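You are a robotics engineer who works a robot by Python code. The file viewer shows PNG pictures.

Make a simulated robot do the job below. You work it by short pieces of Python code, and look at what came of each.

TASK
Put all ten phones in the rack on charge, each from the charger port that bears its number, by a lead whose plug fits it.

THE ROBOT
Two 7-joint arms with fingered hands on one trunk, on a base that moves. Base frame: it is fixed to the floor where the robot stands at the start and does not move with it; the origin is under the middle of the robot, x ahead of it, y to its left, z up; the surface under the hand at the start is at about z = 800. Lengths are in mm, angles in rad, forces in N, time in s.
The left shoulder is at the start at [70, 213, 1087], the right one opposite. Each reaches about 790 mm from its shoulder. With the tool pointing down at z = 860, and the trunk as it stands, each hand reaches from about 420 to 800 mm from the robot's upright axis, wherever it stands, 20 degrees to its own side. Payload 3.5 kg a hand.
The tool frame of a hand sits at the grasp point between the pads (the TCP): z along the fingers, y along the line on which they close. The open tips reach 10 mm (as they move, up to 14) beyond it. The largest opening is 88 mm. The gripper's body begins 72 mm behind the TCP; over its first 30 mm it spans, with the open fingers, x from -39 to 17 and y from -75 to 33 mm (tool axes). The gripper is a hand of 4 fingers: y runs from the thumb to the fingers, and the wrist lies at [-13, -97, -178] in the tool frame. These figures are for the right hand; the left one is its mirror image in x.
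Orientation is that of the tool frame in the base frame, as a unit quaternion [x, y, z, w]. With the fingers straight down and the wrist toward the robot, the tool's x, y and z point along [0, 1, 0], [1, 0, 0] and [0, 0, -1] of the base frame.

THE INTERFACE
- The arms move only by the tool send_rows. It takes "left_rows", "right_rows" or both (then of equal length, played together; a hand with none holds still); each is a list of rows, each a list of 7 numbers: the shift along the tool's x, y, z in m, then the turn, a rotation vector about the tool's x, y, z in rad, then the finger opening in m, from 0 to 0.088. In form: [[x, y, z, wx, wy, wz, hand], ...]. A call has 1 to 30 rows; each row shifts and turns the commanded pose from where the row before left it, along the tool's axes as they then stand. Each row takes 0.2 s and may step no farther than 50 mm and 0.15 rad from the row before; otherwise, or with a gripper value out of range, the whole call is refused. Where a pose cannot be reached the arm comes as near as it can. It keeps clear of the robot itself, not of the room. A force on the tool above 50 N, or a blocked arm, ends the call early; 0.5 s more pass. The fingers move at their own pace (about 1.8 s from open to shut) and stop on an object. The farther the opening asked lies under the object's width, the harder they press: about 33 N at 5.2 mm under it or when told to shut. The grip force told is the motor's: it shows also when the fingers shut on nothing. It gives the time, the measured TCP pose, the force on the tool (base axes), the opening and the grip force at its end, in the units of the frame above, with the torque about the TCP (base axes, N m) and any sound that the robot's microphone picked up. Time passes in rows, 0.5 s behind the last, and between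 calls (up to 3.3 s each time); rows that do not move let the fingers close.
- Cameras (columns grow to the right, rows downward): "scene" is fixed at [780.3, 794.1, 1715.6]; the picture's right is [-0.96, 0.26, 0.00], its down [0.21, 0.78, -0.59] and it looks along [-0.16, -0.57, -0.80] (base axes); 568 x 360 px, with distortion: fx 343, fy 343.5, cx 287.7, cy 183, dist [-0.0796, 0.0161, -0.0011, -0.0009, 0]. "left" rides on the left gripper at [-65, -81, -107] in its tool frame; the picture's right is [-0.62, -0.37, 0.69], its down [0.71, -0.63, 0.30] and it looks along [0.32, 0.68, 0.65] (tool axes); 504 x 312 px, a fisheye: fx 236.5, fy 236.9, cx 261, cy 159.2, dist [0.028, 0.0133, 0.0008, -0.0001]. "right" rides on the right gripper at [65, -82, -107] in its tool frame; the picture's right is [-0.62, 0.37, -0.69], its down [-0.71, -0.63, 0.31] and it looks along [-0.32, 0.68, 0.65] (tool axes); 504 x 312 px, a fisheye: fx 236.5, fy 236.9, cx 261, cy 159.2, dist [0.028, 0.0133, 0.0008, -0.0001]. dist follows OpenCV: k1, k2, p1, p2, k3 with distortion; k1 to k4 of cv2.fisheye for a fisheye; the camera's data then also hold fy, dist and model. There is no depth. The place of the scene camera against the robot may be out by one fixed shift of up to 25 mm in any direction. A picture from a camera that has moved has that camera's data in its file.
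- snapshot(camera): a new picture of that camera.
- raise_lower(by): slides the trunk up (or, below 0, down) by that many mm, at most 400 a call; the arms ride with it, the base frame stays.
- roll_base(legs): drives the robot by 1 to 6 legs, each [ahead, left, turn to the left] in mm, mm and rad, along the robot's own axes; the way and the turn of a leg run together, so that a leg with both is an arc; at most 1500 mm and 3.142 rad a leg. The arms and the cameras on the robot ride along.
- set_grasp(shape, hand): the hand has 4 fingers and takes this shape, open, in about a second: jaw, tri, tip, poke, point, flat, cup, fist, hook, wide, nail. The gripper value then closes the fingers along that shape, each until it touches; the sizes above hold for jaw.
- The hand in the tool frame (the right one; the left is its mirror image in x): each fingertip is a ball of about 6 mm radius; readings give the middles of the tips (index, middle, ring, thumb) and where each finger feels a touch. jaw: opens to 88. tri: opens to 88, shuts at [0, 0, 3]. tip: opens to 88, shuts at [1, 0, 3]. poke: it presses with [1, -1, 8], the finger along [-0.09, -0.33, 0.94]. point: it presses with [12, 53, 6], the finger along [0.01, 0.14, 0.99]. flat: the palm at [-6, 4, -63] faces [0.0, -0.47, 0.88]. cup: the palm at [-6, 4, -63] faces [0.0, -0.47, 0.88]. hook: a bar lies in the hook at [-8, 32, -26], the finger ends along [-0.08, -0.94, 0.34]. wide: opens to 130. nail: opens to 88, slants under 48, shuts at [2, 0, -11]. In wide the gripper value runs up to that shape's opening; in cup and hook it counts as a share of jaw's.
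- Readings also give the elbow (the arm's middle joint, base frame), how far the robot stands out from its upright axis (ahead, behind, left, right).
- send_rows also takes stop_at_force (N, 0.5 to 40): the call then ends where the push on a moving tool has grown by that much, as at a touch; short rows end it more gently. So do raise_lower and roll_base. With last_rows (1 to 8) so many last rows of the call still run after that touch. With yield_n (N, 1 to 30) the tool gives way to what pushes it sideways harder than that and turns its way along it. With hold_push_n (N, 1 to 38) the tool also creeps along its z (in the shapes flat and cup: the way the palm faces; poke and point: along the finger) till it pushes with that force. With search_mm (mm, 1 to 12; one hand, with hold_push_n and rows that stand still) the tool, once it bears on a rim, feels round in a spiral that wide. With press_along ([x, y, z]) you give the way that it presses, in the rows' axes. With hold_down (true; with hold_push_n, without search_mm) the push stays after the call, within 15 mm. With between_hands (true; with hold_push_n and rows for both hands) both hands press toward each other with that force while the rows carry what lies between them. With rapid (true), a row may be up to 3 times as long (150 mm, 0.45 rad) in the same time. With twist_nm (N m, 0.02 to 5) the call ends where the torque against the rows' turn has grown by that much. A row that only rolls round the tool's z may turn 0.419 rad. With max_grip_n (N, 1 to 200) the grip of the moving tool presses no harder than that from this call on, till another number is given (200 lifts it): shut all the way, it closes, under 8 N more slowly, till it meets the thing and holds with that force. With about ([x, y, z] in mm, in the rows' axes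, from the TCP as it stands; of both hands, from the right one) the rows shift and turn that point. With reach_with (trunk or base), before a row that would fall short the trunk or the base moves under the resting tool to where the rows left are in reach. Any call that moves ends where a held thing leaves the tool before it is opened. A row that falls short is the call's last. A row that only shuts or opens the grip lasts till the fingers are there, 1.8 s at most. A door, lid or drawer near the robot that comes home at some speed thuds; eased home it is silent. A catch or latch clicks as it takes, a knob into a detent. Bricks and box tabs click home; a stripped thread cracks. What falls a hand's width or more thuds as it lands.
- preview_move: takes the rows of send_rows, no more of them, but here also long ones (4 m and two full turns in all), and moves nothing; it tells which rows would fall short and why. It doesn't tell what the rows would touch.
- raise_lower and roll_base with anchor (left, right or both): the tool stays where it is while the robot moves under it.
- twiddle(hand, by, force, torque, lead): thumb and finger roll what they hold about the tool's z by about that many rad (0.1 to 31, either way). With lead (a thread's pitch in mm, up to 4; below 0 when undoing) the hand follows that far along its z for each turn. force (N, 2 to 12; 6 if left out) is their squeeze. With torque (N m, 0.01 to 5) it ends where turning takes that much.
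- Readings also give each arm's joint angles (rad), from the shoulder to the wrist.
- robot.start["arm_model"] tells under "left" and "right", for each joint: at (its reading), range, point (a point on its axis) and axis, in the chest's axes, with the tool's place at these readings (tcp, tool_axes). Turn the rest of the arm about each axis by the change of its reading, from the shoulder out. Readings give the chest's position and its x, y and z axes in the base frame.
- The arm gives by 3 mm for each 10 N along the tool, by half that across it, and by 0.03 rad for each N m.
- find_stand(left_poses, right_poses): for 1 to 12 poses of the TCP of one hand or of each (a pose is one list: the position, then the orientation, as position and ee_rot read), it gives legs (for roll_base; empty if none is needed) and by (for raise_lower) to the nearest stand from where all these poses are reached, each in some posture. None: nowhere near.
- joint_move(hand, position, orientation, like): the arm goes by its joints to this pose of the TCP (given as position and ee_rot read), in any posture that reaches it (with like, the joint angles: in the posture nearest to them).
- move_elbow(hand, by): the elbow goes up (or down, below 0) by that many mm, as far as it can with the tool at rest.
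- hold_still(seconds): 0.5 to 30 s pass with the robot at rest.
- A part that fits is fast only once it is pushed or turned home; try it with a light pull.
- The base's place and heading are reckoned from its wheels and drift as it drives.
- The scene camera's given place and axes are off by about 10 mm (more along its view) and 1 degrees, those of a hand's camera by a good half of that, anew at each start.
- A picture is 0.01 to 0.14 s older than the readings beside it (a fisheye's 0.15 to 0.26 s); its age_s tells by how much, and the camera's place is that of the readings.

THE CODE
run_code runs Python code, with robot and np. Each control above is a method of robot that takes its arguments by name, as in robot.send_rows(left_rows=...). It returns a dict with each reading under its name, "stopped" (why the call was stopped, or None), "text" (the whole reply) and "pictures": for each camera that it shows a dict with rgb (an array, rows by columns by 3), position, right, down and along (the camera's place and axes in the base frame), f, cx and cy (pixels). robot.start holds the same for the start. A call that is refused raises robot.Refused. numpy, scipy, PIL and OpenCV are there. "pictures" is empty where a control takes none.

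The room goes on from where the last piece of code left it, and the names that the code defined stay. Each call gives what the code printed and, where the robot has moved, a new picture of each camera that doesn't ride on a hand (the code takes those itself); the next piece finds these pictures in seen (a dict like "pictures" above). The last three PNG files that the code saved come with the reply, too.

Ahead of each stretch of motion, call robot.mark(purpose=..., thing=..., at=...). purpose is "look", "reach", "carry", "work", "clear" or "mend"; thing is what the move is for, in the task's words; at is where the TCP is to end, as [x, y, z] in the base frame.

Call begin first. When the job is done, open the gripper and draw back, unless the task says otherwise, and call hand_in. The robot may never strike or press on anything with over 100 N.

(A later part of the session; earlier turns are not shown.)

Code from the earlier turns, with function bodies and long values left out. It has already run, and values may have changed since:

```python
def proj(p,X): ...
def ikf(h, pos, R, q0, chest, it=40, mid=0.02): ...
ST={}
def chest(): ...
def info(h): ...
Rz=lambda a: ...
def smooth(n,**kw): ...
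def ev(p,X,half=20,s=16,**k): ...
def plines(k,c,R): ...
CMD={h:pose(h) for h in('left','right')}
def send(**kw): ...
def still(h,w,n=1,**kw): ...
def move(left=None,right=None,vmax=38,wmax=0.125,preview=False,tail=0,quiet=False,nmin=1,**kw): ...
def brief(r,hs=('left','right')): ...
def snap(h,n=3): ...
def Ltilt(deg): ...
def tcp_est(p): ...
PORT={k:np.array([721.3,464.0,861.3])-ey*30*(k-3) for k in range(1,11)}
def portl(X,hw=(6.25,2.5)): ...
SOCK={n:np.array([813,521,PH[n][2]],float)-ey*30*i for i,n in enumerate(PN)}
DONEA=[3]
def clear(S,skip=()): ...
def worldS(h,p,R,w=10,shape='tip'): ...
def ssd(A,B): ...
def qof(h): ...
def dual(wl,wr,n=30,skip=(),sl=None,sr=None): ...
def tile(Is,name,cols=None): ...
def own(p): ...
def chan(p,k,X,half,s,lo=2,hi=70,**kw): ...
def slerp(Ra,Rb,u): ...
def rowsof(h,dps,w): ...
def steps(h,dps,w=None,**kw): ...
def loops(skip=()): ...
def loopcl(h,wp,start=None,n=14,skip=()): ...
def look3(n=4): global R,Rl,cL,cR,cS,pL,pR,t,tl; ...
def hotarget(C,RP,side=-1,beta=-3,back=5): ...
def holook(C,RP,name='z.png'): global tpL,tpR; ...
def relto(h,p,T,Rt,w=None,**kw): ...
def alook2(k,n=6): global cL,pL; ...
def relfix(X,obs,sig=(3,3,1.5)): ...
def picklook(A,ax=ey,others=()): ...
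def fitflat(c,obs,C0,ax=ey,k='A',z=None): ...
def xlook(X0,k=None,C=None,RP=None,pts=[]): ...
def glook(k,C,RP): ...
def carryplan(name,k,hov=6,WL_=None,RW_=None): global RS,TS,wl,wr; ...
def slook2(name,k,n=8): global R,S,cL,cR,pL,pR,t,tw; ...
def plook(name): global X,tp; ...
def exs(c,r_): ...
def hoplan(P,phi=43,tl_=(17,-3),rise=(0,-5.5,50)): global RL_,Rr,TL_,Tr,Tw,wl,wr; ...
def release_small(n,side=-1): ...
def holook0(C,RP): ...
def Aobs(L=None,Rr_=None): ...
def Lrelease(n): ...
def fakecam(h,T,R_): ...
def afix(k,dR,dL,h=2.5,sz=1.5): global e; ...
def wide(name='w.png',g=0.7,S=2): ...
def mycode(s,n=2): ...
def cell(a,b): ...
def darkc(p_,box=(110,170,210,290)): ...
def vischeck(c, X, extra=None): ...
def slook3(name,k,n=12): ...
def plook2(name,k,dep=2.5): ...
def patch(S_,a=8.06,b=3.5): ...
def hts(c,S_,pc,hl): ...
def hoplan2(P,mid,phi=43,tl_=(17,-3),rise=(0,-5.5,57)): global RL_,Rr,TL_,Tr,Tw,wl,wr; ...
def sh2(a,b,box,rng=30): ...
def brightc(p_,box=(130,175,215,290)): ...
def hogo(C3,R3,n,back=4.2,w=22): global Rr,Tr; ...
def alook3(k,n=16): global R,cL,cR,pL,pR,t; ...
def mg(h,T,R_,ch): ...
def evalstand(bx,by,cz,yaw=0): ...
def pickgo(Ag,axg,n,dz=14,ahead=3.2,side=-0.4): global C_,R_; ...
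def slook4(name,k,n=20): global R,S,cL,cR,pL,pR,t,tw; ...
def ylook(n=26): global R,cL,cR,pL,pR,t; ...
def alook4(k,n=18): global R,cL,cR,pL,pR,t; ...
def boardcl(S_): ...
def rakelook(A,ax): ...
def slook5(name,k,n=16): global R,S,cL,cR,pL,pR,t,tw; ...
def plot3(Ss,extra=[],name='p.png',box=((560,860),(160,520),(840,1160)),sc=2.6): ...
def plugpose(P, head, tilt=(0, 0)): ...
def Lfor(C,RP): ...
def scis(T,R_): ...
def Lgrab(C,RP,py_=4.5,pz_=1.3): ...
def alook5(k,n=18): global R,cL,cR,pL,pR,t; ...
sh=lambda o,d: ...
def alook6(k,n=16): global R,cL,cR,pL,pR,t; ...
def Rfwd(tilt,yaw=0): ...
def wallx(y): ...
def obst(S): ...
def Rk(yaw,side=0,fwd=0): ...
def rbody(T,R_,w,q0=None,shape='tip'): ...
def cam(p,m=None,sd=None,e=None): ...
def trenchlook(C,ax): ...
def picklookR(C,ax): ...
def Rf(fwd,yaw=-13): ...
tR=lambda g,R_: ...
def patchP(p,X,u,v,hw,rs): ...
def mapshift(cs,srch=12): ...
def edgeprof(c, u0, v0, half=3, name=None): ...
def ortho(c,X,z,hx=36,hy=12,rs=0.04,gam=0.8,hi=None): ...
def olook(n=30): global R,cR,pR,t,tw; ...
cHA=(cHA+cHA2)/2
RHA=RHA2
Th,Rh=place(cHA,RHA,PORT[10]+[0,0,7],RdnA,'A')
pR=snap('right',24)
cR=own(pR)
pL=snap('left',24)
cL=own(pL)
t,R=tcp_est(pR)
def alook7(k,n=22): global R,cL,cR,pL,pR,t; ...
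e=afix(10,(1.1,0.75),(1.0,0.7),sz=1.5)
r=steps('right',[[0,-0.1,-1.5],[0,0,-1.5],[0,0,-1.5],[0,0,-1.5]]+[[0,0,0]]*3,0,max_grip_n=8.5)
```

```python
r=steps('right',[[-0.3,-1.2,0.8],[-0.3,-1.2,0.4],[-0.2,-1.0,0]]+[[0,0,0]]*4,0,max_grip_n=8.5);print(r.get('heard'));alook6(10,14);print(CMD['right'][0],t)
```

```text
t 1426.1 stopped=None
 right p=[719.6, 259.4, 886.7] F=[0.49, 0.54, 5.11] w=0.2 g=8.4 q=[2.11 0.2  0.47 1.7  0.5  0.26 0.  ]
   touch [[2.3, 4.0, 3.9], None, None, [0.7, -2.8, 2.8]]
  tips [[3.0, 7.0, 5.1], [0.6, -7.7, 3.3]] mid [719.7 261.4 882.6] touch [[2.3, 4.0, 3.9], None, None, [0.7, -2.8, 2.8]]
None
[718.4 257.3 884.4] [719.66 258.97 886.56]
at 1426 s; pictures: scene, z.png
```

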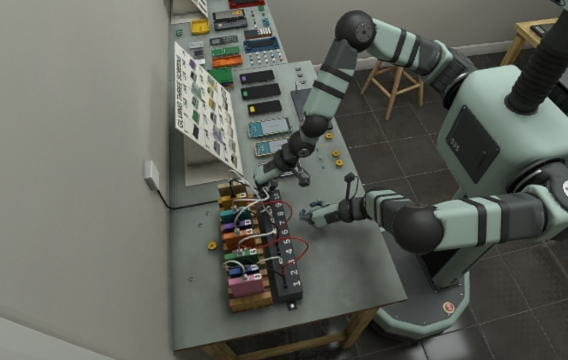

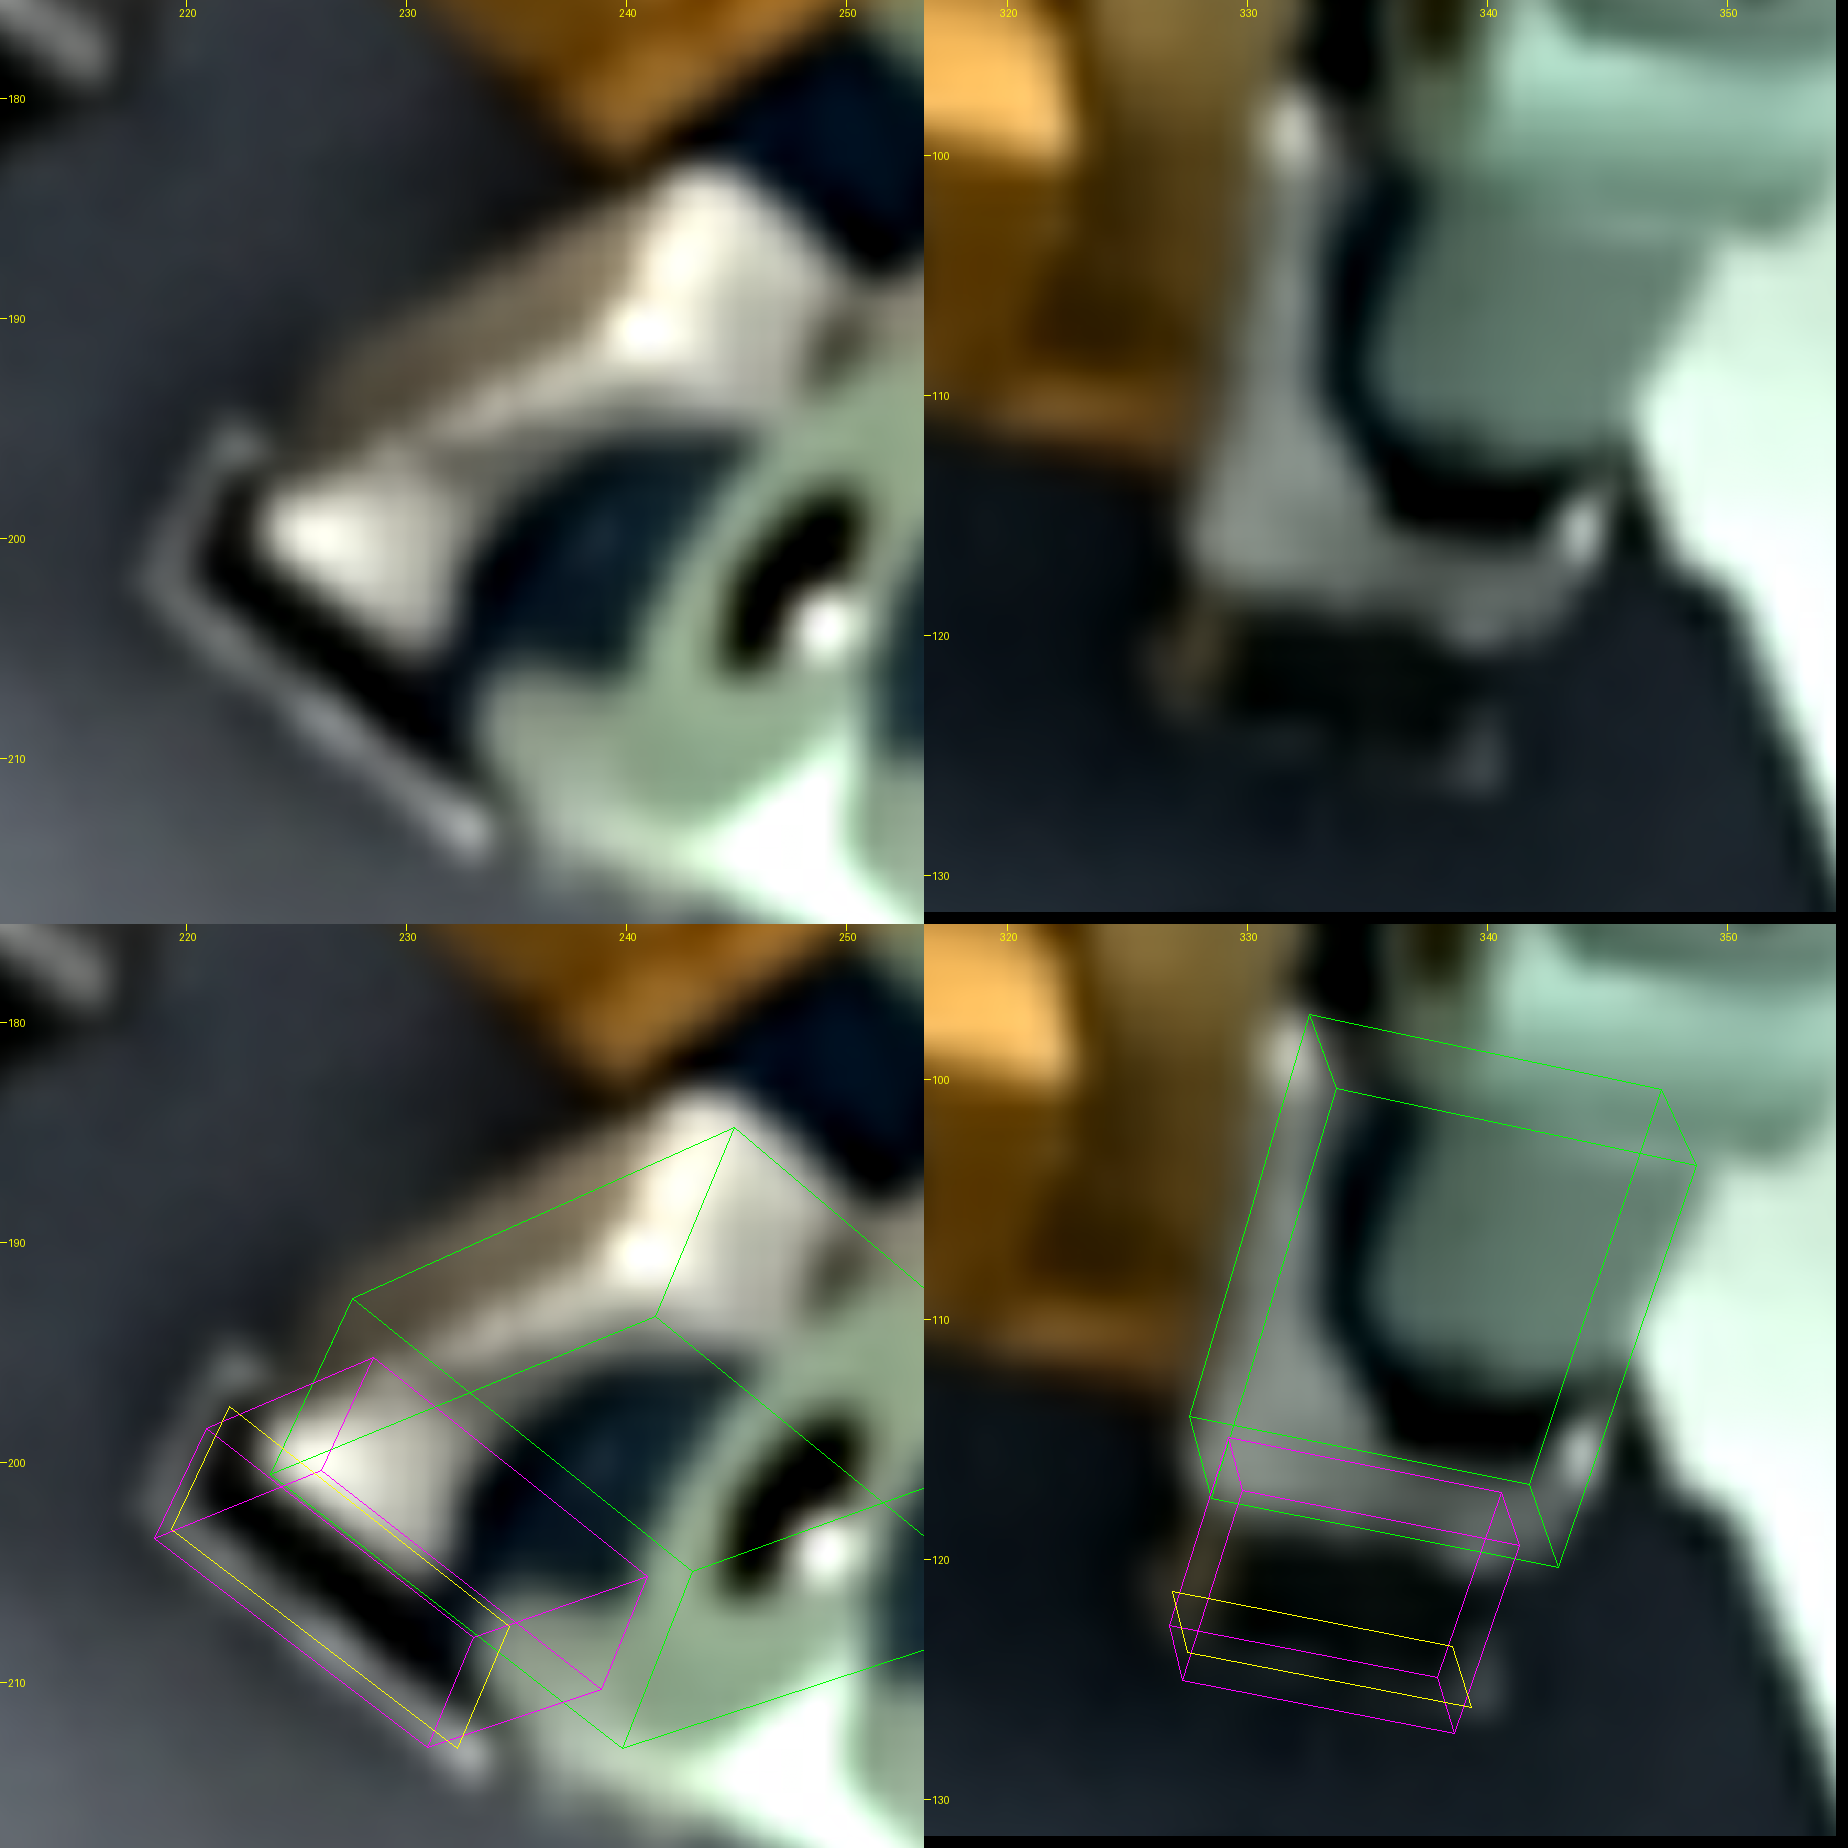

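```python
p0,R0=CMD['right'];piv=np.array([719.7,261.4,882.6]);Q=Rz(np.radians(-4))
p1=p0+(Q@(t-piv)+piv-t)+[-0.4,-0.8,0]
r=move(right=[(p1+[0,0,-0.5],Q@R0,0),(p1+[-0.2,-0.3,-3.4],Q@R0,0)],nmin=5,tail=3,max_grip_n=10);print(r.get('heard'));info('right');alook6(10,14);print(CMD['right'][0],t)
```

```text
t 1427.8 stopped=None
 right p=[718.5, 257.6, 886.3] F=[0.52, 1.65, 9.36] w=0.2 g=9.6 q=[2.1  0.17 0.48 1.69 0.56 0.27 0.09]
   touch [[1.4, 4.2, 4.2], None, None, [0.2, -3.3, 3.8]]
  err right [0.9 1.4 5.3] [-0.1 -0.5 -0. ]
None
  tips [[1.0, 7.0, 4.1], [0.3, -8.0, 3.1]] mid [718.3 258.5 882.7] touch [[1.4, 4.2, 4.2], None, None, [0.2, -3.3, 3.8]]
[717.63 256.21 881.  ] [718.38 257.99 885.57]
at 1428 s; pictures: scene, z.png
```

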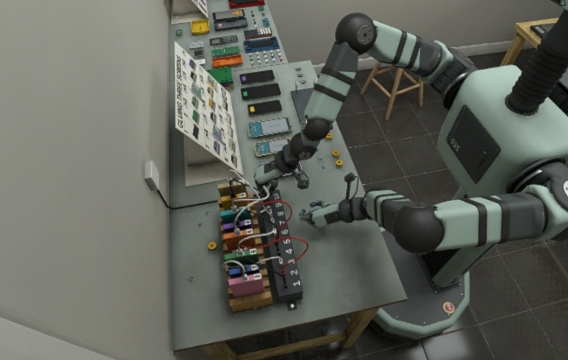

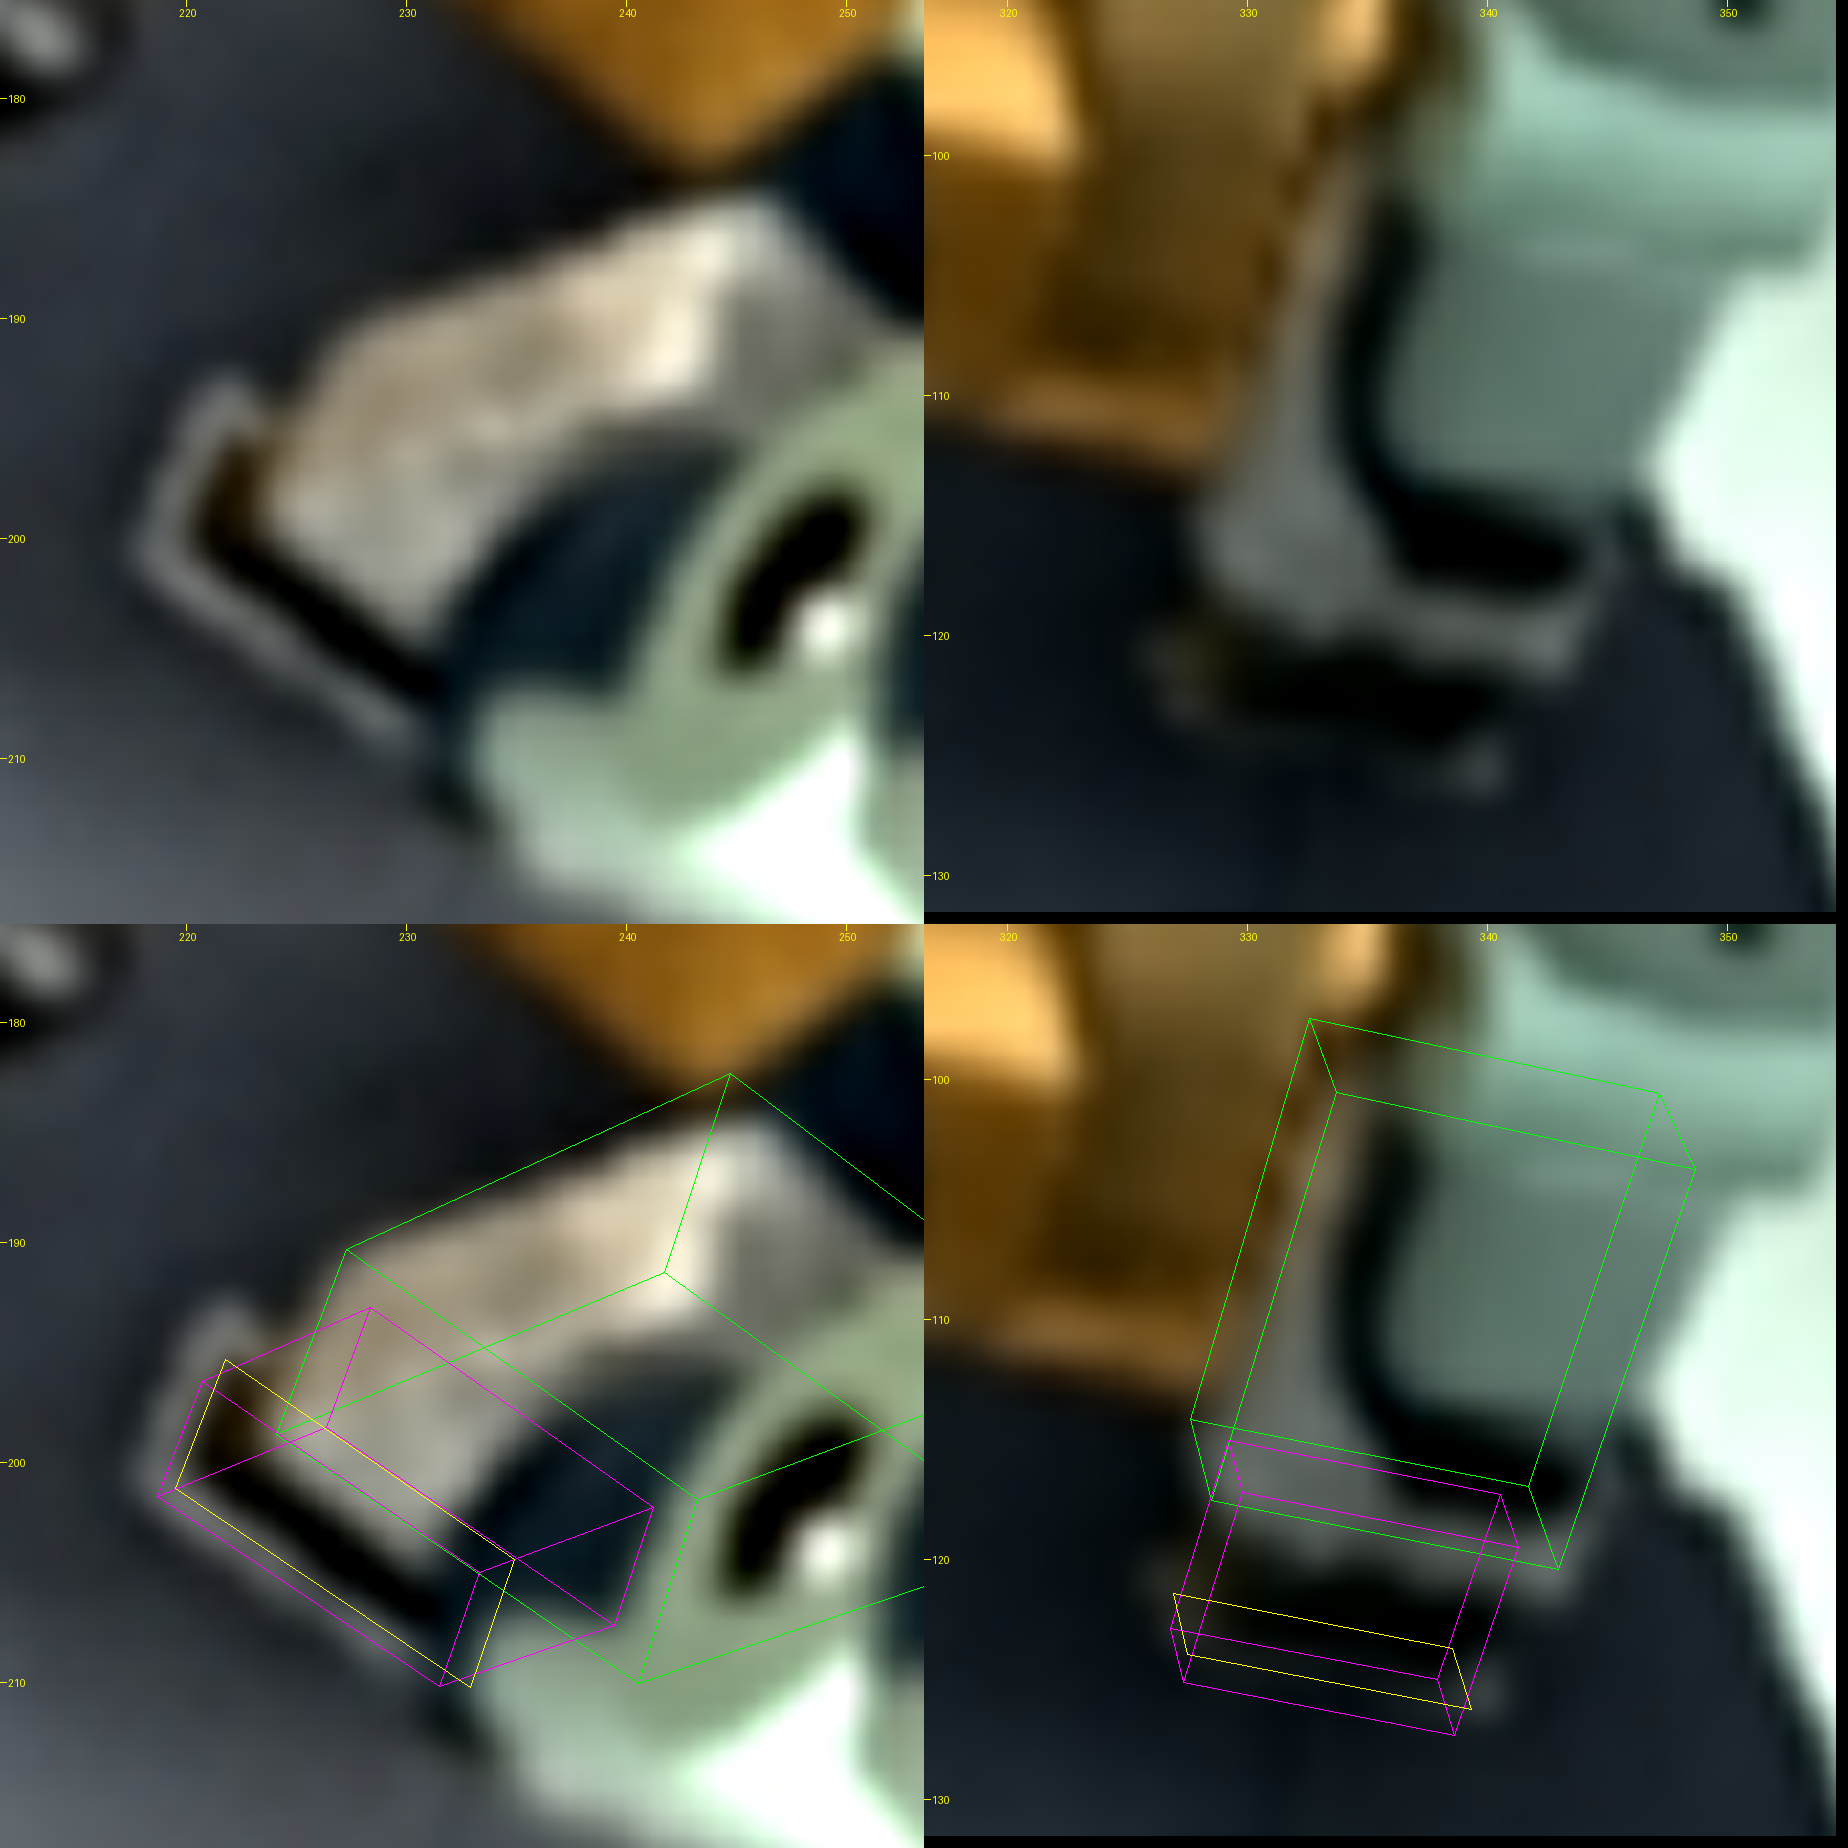

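```python
r=steps('right',[[0.2,0.6,0],[0.2,0.6,0],[0.1,0.5,-0.3]]+[[0,0,0]]*3,0,max_grip_n=10);print(r.get('heard'));alook6(10,14);print(CMD['right'][0],t)
```

```text
t 1429.5 stopped=None
 right p=[718.9, 260.3, 886.0] F=[0.43, 0.59, 8.98] w=0.2 g=10.0 q=[2.09 0.17 0.48 1.68 0.56 0.26 0.09]
   touch [[0.7, 4.1, 4.2], None, None, [1.1, -4.6, 3.1]]
  tips [[1.0, 7.0, 4.1], [0.3, -8.0, 3.1]] mid [718.7 261.2 882.4] touch [[0.7, 4.1, 4.2], None, None, [1.1, -4.6, 3.1]]
None
[718.13 257.91 880.7 ] [719.06 259.65 886.02]
at 1429 s; pictures: scene, z.png
```

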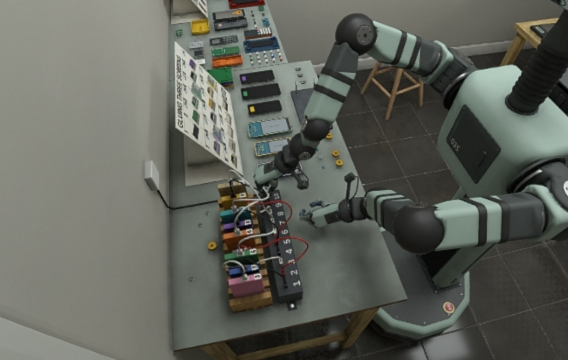

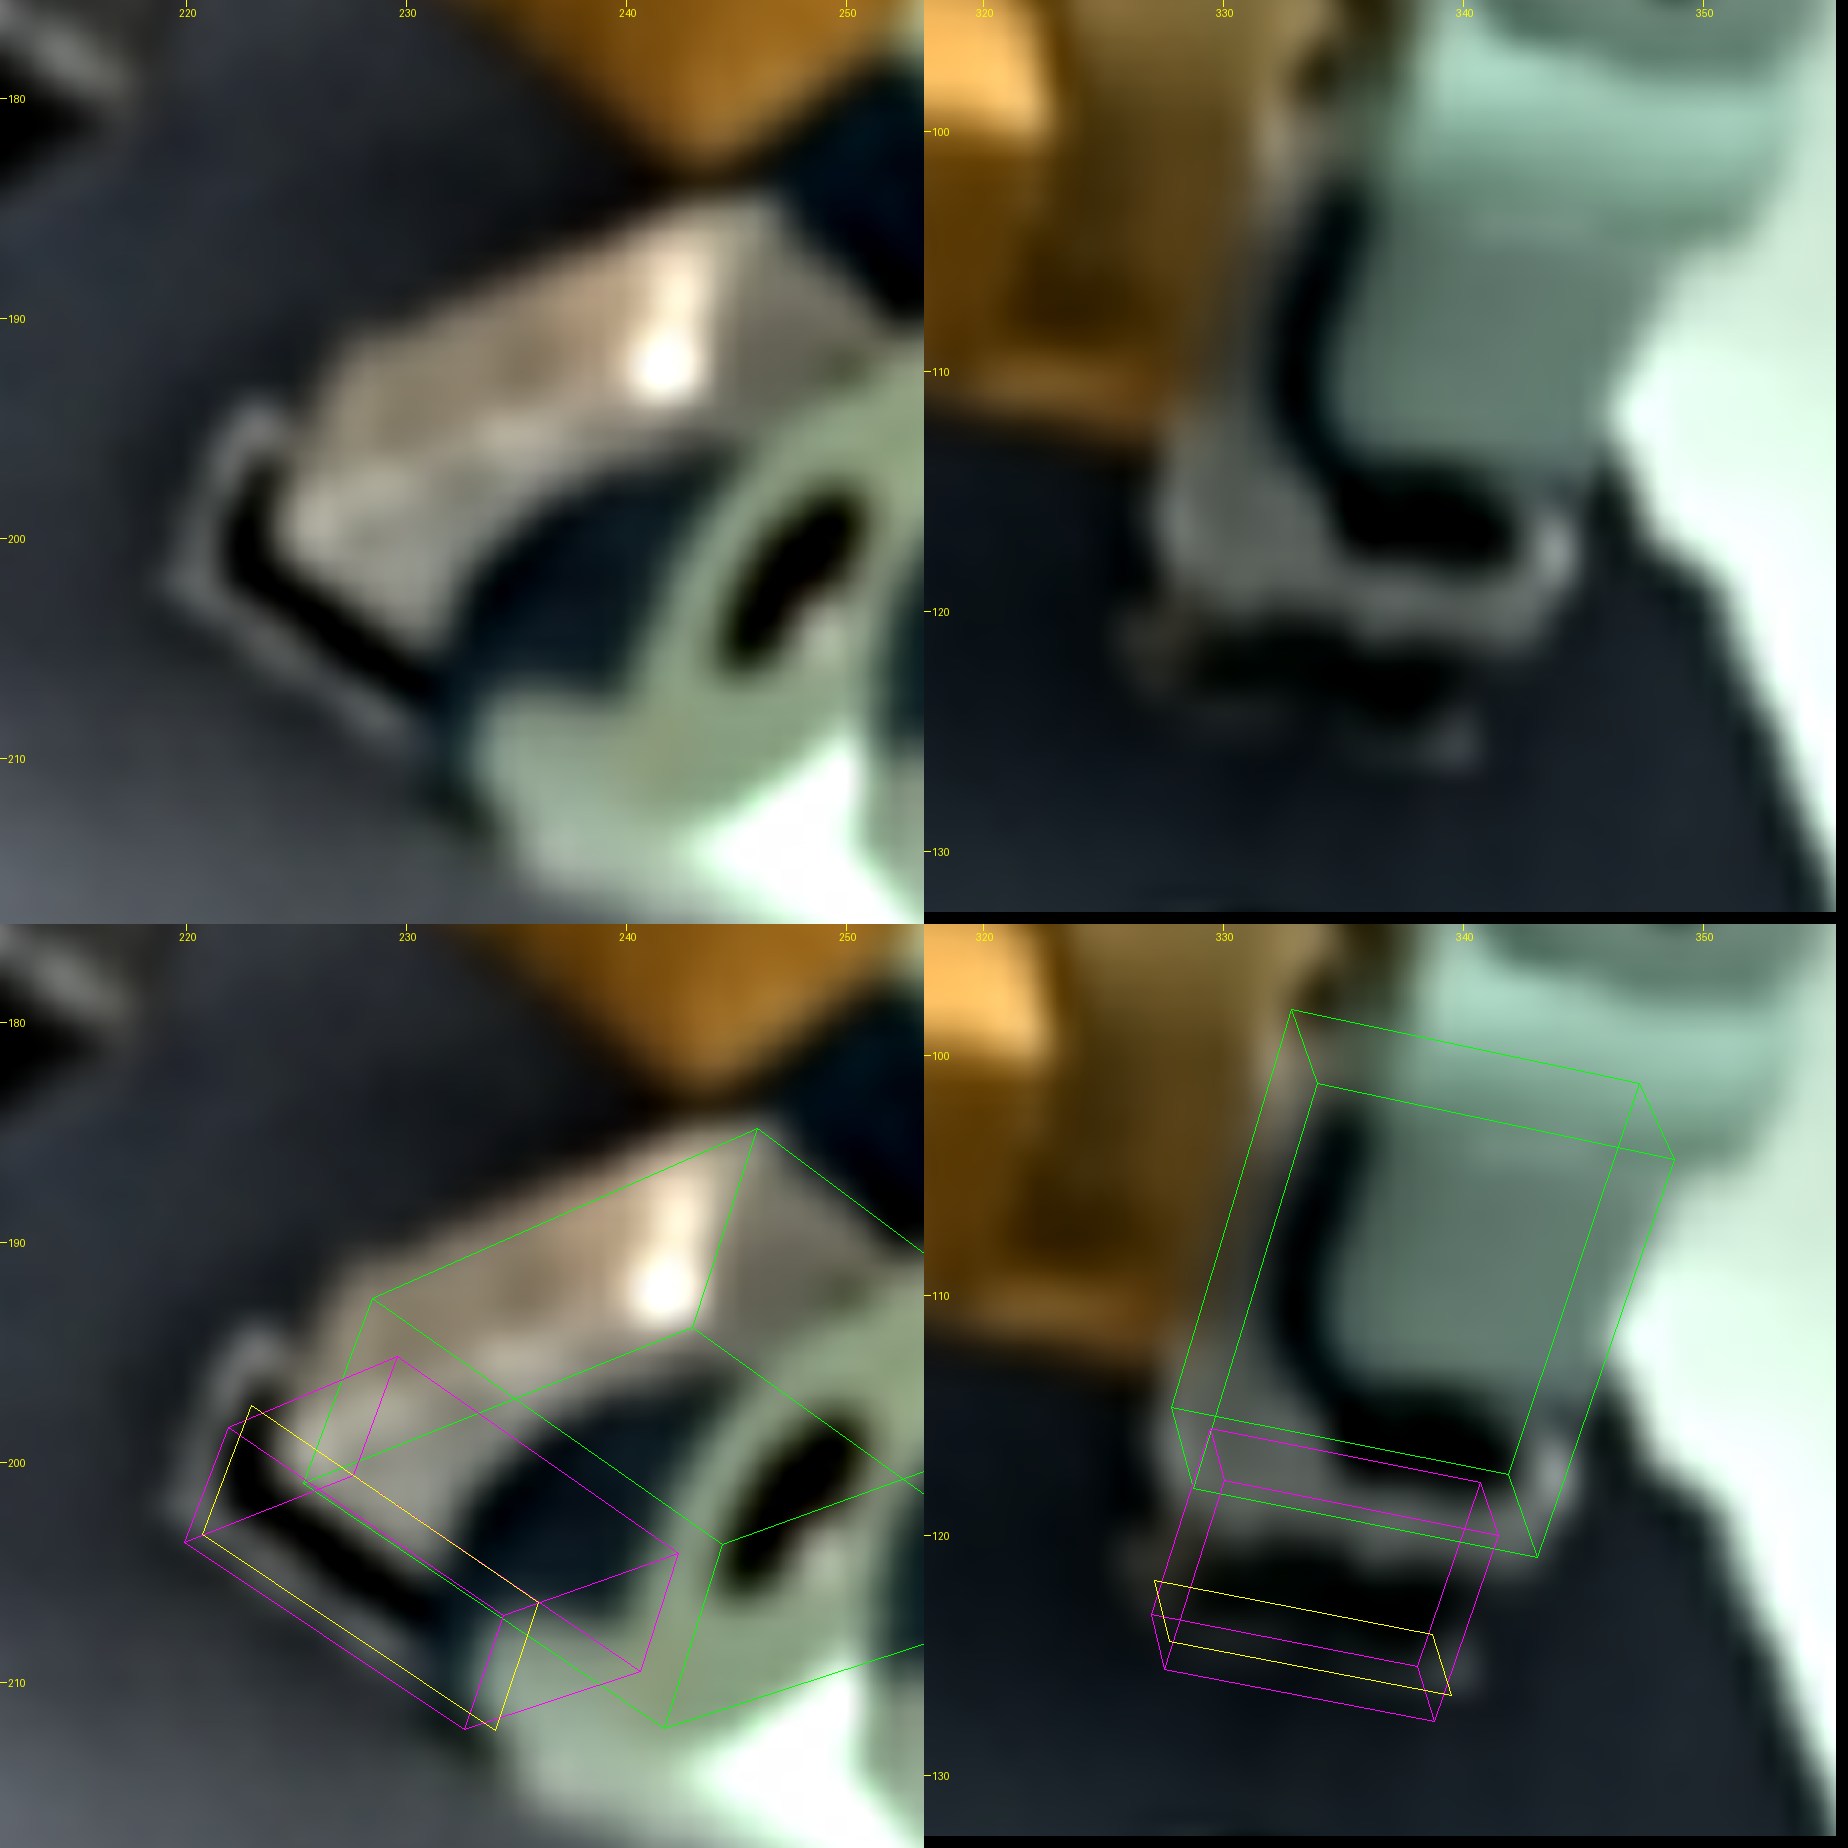

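```python
print(CMD['right'][0],ST['right_contact_force'])
assert np.linalg.norm(CMD['right'][0]-[718.13,257.91,880.7])<0.3
r=steps('right',[[0,0,-1.8]]*5+[[0,0,0]]*3,0,max_grip_n=12.5);print(r.get('heard'));alook6(10,14);print(CMD['right'][0],t)
```

```text
[718.13 257.91 880.7 ] [0.8, 2.1, 9.2]
t 1431.2 stopped=None
 right p=[719.8, 259.0, 879.7] F=[-0.71, 1.18, 12.9] w=0.2 g=12.7 q=[2.08 0.16 0.48 1.67 0.56 0.28 0.09]
   touch [[-0.8, 3.6, 4.9], None, None, [0.0, -4.6, 3.0]]
 heard: snap
  tips [[1.0, 7.0, 4.1], [0.3, -7.1, 2.9]] mid [720.1 259.8 876.2] touch [[-0.8, 3.6, 4.9], None, None, [0.0, -4.6, 3.0]]
snap
[718.13 257.91 871.7 ] [719.17 259.63 879.41]
at 1431 s; pictures: scene, z.png
```

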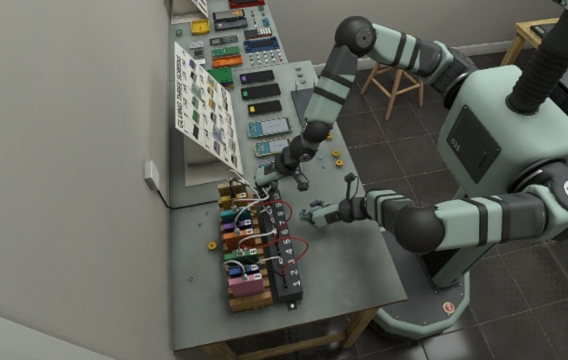

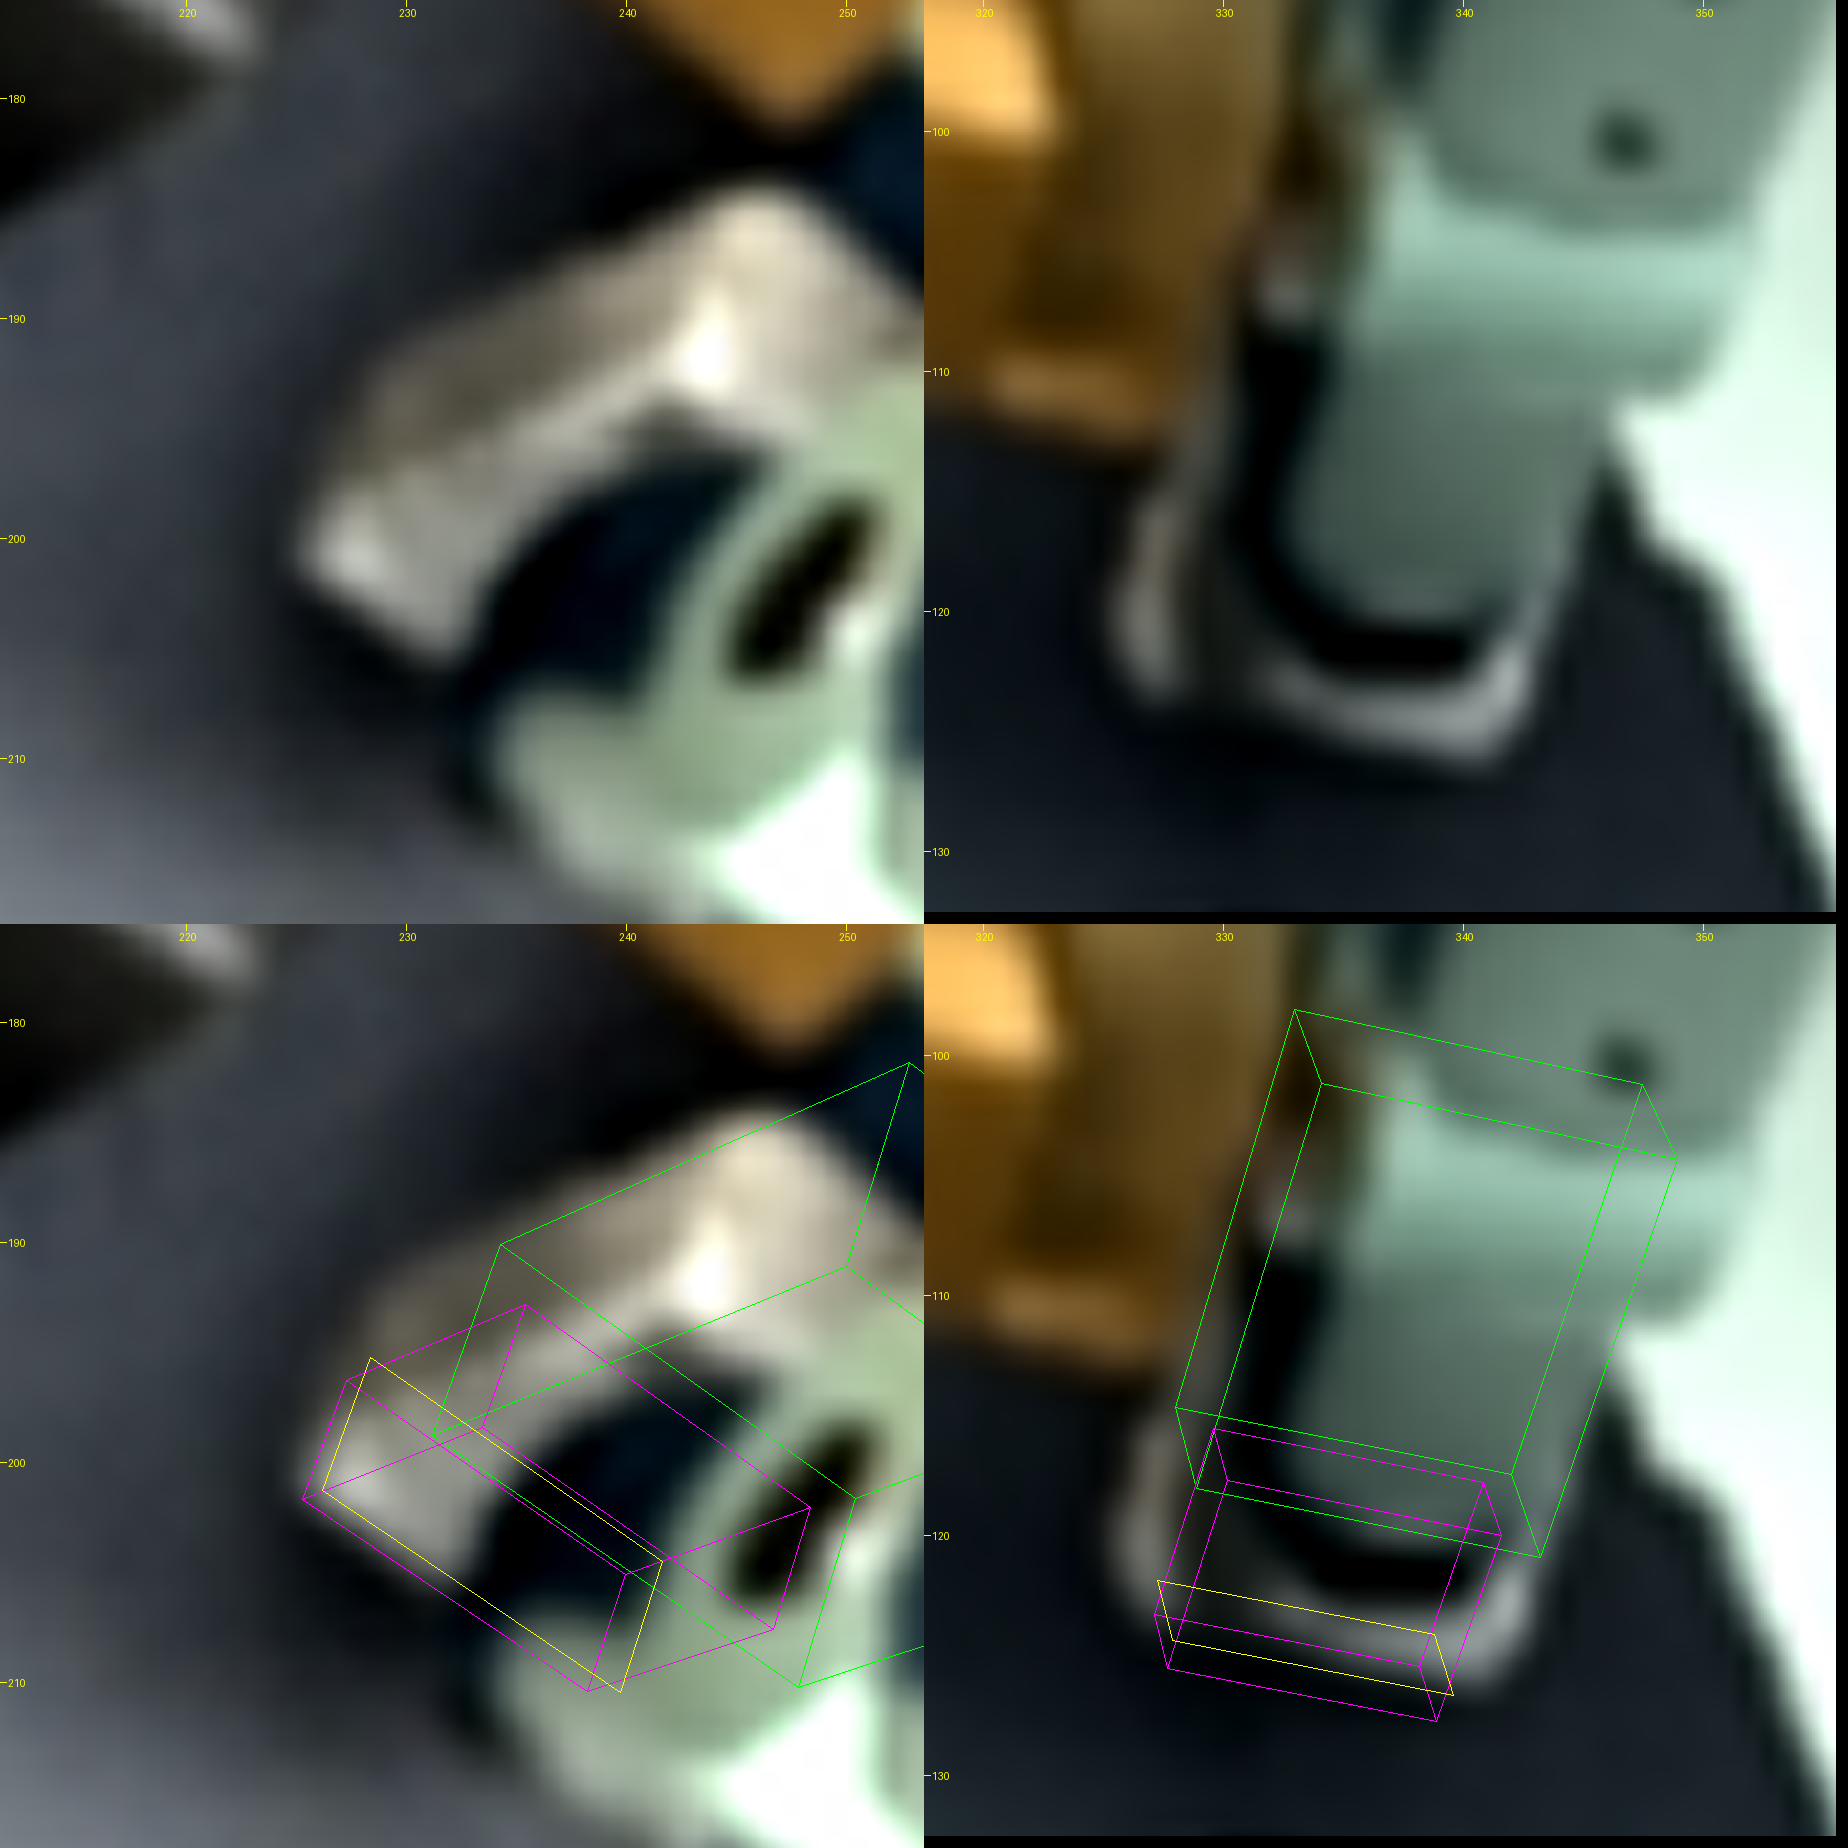

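```python
if 10 not in DONEA: DONEA.append(10)
p0,R0=CMD['right'];pl0,Rl0=CMD['left'];print(p0,pl0)
p1=p0+[1.0,1.2,9.5];sv=dict(CMD);CMD['right']=(p1,R0)
Rf=Rz(np.radians(25))@R0
wr=[(p1+[0,-9,9],R0,20),(p1+[-3,-26,28],R0,22),(p1+[-25,-45,75],slerp(R0,Rf,.3),42),(np.array([655,215,1015.]),slerp(R0,Rf,.75),65),(np.array([630,225,1040.]),Rf,80)]
RLf=Rz(np.radians(24))@Ltilt(62)
wl=[(pl0+[-14,12,22],slerp(Rl0,RLf,.2),32),(np.array([575,385,925.]),slerp(Rl0,RLf,.7),60),(np.array([565,430,965.]),RLf,80)]
T=dual(wl,wr);print(loopcl('right',wr,n=20),loopcl('left',wl))
for h,w in(('left',wl),('right',wr)):
    c=fakecam(h,w[-1][0],w[-1][1]);print(h,c['position'].round(),{k:proj(c,v+[0,0,8]).round().tolist() for k,v in SOCK.items() if k in('pink','purple','tan')},proj(c,PORT[1]).round(),proj(c,PORT[10]).round())
CMD.update(sv)
tx=move(left=wl,right=[(p1,R0,0)]+wr,preview=True,nmin=16)
```

```text
[718.13 257.91 871.7 ] [617.35 315.07 854.17]
mutual 76 at 0; dist [119. 137. 154. 167. 181. 194. 203. 211. 220.]
  left clear 33.3 ('charger', 0.0) ikerr 47.3 margin 0.02 [ 2.29 -0.38  0.13  2.35 -0.3   1.31  1.18]
  right clear -4.1 ('A10', 0.0) ikerr 0.0 margin 0.27 [ 2.69  0.52  0.38  2.1   0.4  -0.01 -0.43]
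[20, 26, 33, 41, 51, 62, 67, 73, 78, 83, 85, 89, 93, 97, 101, 106, 109, 110, 112, 113] [80, 78, 77, 75, 72, 70, 70, 69, 70, 71, 73, 72, 65, 59]
left [ 459.  466. 1077.] {'pink': [207.0, 62.0], 'purple': [298.0, 90.0], 'tan': [365.0, 105.0]} [184. 153.] [354. 187.]
right [ 530.  261. 1148.] {'pink': [181.0, -20.0], 'purple': [223.0, 52.0], 'tan': [271.0, 118.0]} [107.  30.] [187. 173.]
16 every row is in reach
left fingertips at the last pose, as now bent (base frame): [[577.0, 445.0, 970.0], [548.0, 467.0, 976.0], [541.0, 477.0, 966.0], [546.0, 435.0, 971.0]]
right fingertips at the last pose, as now bent (base frame): [[637.0, 228.0, 1036.0], [629.0, 215.0, 1089.0], [631.0, 201.0, 1094.0], [623.0, 224.0, 1037.0]]
at 1431 s; pictures: scene
```

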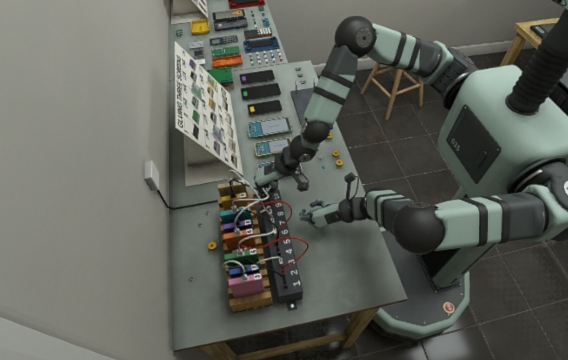

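```python
for P_,yw in (((650,215,1040),0),((660,215,1060),-15),((680,215,1070),-10),((690,205,1075),10),((670,215,1070),-30)):
    R_=Rz(np.radians(yw))@R0;c=fakecam('right',np.array(P_,float),R_);q,e_,m_=ikf('right',np.array(P_,float),R_,qof('right'),chest())
    S_=worldS('right',np.array(P_,float),R_,80)
    print(P_,yw,c['position'].round(),[proj(c,SOCK[k]+[0,0,8]).round().tolist() for k in('pink','purple','tan')],proj(c,PORT[1]).round(),proj(c,PORT[10]).round(),round(e_,1),round(m_,2),round(ssd(S_,loops())),clear(S_))
for P_,yw,ti in (((580,440,950),10,60),((590,420,960),15,60),((585,400,950),20,62),((590,380,960),24,65)):
    R_=Rz(np.radians(yw))@Ltilt(ti);c=fakecam('left',np.array(P_,float),R_);q,e_,m_=ikf('left',np.array(P_,float),R_,qof('left'),chest())
    S_=worldS('left',np.array(P_,float),R_,80,'nail')
    print(P_,yw,ti,c['position'].round(),[proj(c,SOCK[k]+[0,0,8]).round().tolist() for k in('pink','purple','tan')],proj(c,PORT[1]).round(),proj(c,PORT[10]).round(),round(e_,1),round(m_,2),round(ssd(S_,loops())),clear(S_))
```

```text
(650, 215, 1040) 0 [ 575.  290. 1148.] [[68.0, -49.0], [144.0, 23.0], [219.0, 82.0]] [ 4. 44.] [149. 167.] 0.0 0.35 115 (np.float64(112.6), 'tan')
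(660, 215, 1060) -15 [ 607.  306. 1168.] [[-14.0, -24.0], [87.0, 38.0], [178.0, 83.0]] [-52.  95.] [128. 180.] 0.0 0.37 121 (np.float64(127.3), 'tan')
(680, 215, 1070) -10 [ 619.  301. 1178.] [[-2.0, -16.0], [92.0, 52.0], [180.0, 102.0]] [-43.  97.] [126. 194.] 0.0 0.38 106 (np.float64(119.4), 'Ptan')
(690, 205, 1075) 10 [ 603.  265. 1183.] [[78.0, -23.0], [136.0, 53.0], [201.0, 118.0]] [15. 56.] [129. 191.] 0.0 0.35 95 (np.float64(112.4), 'Ptan')
(670, 215, 1070) -30 [ 642.  317. 1178.] [[-99.0, 28.0], [33.0, 66.0], [142.0, 89.0]] [-92. 166.] [114. 195.] 0.0 0.39 127 (np.float64(137.4), 'tan')
(580, 440, 950) 10 60 [ 486.  496. 1065.] [[170.0, 56.0], [271.0, 73.0], [340.0, 80.0]] [162. 160.] [342. 164.] 0.0 0.26 44 (np.float64(97.5), 'charger')
(590, 420, 960) 15 60 [ 491.  468. 1075.] [[170.0, 63.0], [272.0, 83.0], [345.0, 91.0]] [157. 167.] [342. 180.] 0.0 0.26 48 (np.float64(101.5), 'charger')
(585, 400, 950) 20 62 [ 481.  443. 1062.] [[173.0, 52.0], [273.0, 78.0], [348.0, 92.0]] [151. 152.] [338. 182.] 0.0 0.26 51 (np.float64(95.0), 'charger')
(590, 380, 960) 24 65 [ 481.  421. 1068.] [[172.0, 56.0], [268.0, 88.0], [344.0, 106.0]] [142. 152.] [327. 196.] 0.0 0.26 39 (np.float64(101.9), 'charger')
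at 1431 s; pictures: none, as the robot has not moved
```

```python
Rf=Rz(np.radians(15))@R0;RLf=Rz(np.radians(19))@Ltilt(59)
wr=[(p1+[0,-9,9],R0,20),(p1+[-3,-26,28],R0,22),(p1+[-20,-43,75],slerp(R0,Rf,.3),42),(np.array([672,213,1015.]),slerp(R0,Rf,.75),65),(np.array([658,215,1045.]),Rf,80)]
wl=[(pl0+[-10,12,20],slerp(Rl0,RLf,.2),32),(np.array([590,372,915.]),slerp(Rl0,RLf,.7),58),(np.array([582,405,945.]),RLf,76)]
sv=dict(CMD);CMD['right']=(p1,R0);T=dual(wl,wr);print(loopcl('right',wr,n=12),loopcl('left',wl));CMD.update(sv)
assert T['left'][:,7].max()<1 and T['right'][:,7].max()<1
robot.mark(purpose='clear',thing='large plug in charger port 10',at=wr[-1][0].round().tolist())
r=send(right_rows=rowsof('right',[[0.8,1.0,6.5]],0)+rowsof('right',[[0.1,0.1,1.5],[0.1,0.1,1.0],[0,0,0.5]],20));brief(r,['right']);info('right');print(r.get('heard'))
if not r['stopped'] and r['right_width']>12:
    r=smooth(14,left=wl,right=wr,tail=3);print(r.get('heard'))
look3(12);wide()
```

```text
mutual 76 at 0; dist [119. 134. 148. 159. 171. 183. 192. 201. 210. 219. 228.]
  left clear 33.3 ('charger', 0.0) ikerr 0.1 margin 0.03 [ 2.17 -0.37 -0.07  2.27 -1.01  1.14  0.41]
  right clear -4.1 ('A10', 0.0) ikerr 0.0 margin 0.32 [ 2.64  0.46  0.41  2.    0.49 -0.02 -0.27]
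[20, 30, 44, 59, 70, 76, 82, 86, 90, 95, 98, 103] [80, 77, 74, 72, 69, 65, 62, 61, 59, 56, 55, 55, 56, 57]
t 1433.1 stopped=None
 right p=[717.8, 258.5, 882.0] F=[-0.1, 0.2, 0.2] w=19.5 g=0.0 q=[2.09 0.17 0.48 1.68 0.56 0.26 0.1 ]
  tips [[-0.3, 15.9, 2.7], [-0.1, -16.2, 3.4]] mid [717.7 258.4 878.9] touch None
None
t 1437.6 stopped=None
 left p=[582.2, 407.2, 945.3] F=[0.07, -0.14, -0.06] w=74.5 g=0.1 q=[ 2.12 -0.16  0.04  2.28 -0.99  1.1   0.16]
 right p=[658.1, 214.4, 1043.5] F=[-0.07, -0.18, 0.13] w=75.9 g=0.0 q=[ 2.66  0.45  0.4   2.01  0.48 -0.01 -0.26]
  err left [0.2 2.2 0.3] [-0.2 -0.  -0.4]
  err right [ 0.1 -0.6 -1.5] [-0.2  0.1 -0.1]
None
at 1438 s; pictures: scene, w.png
```

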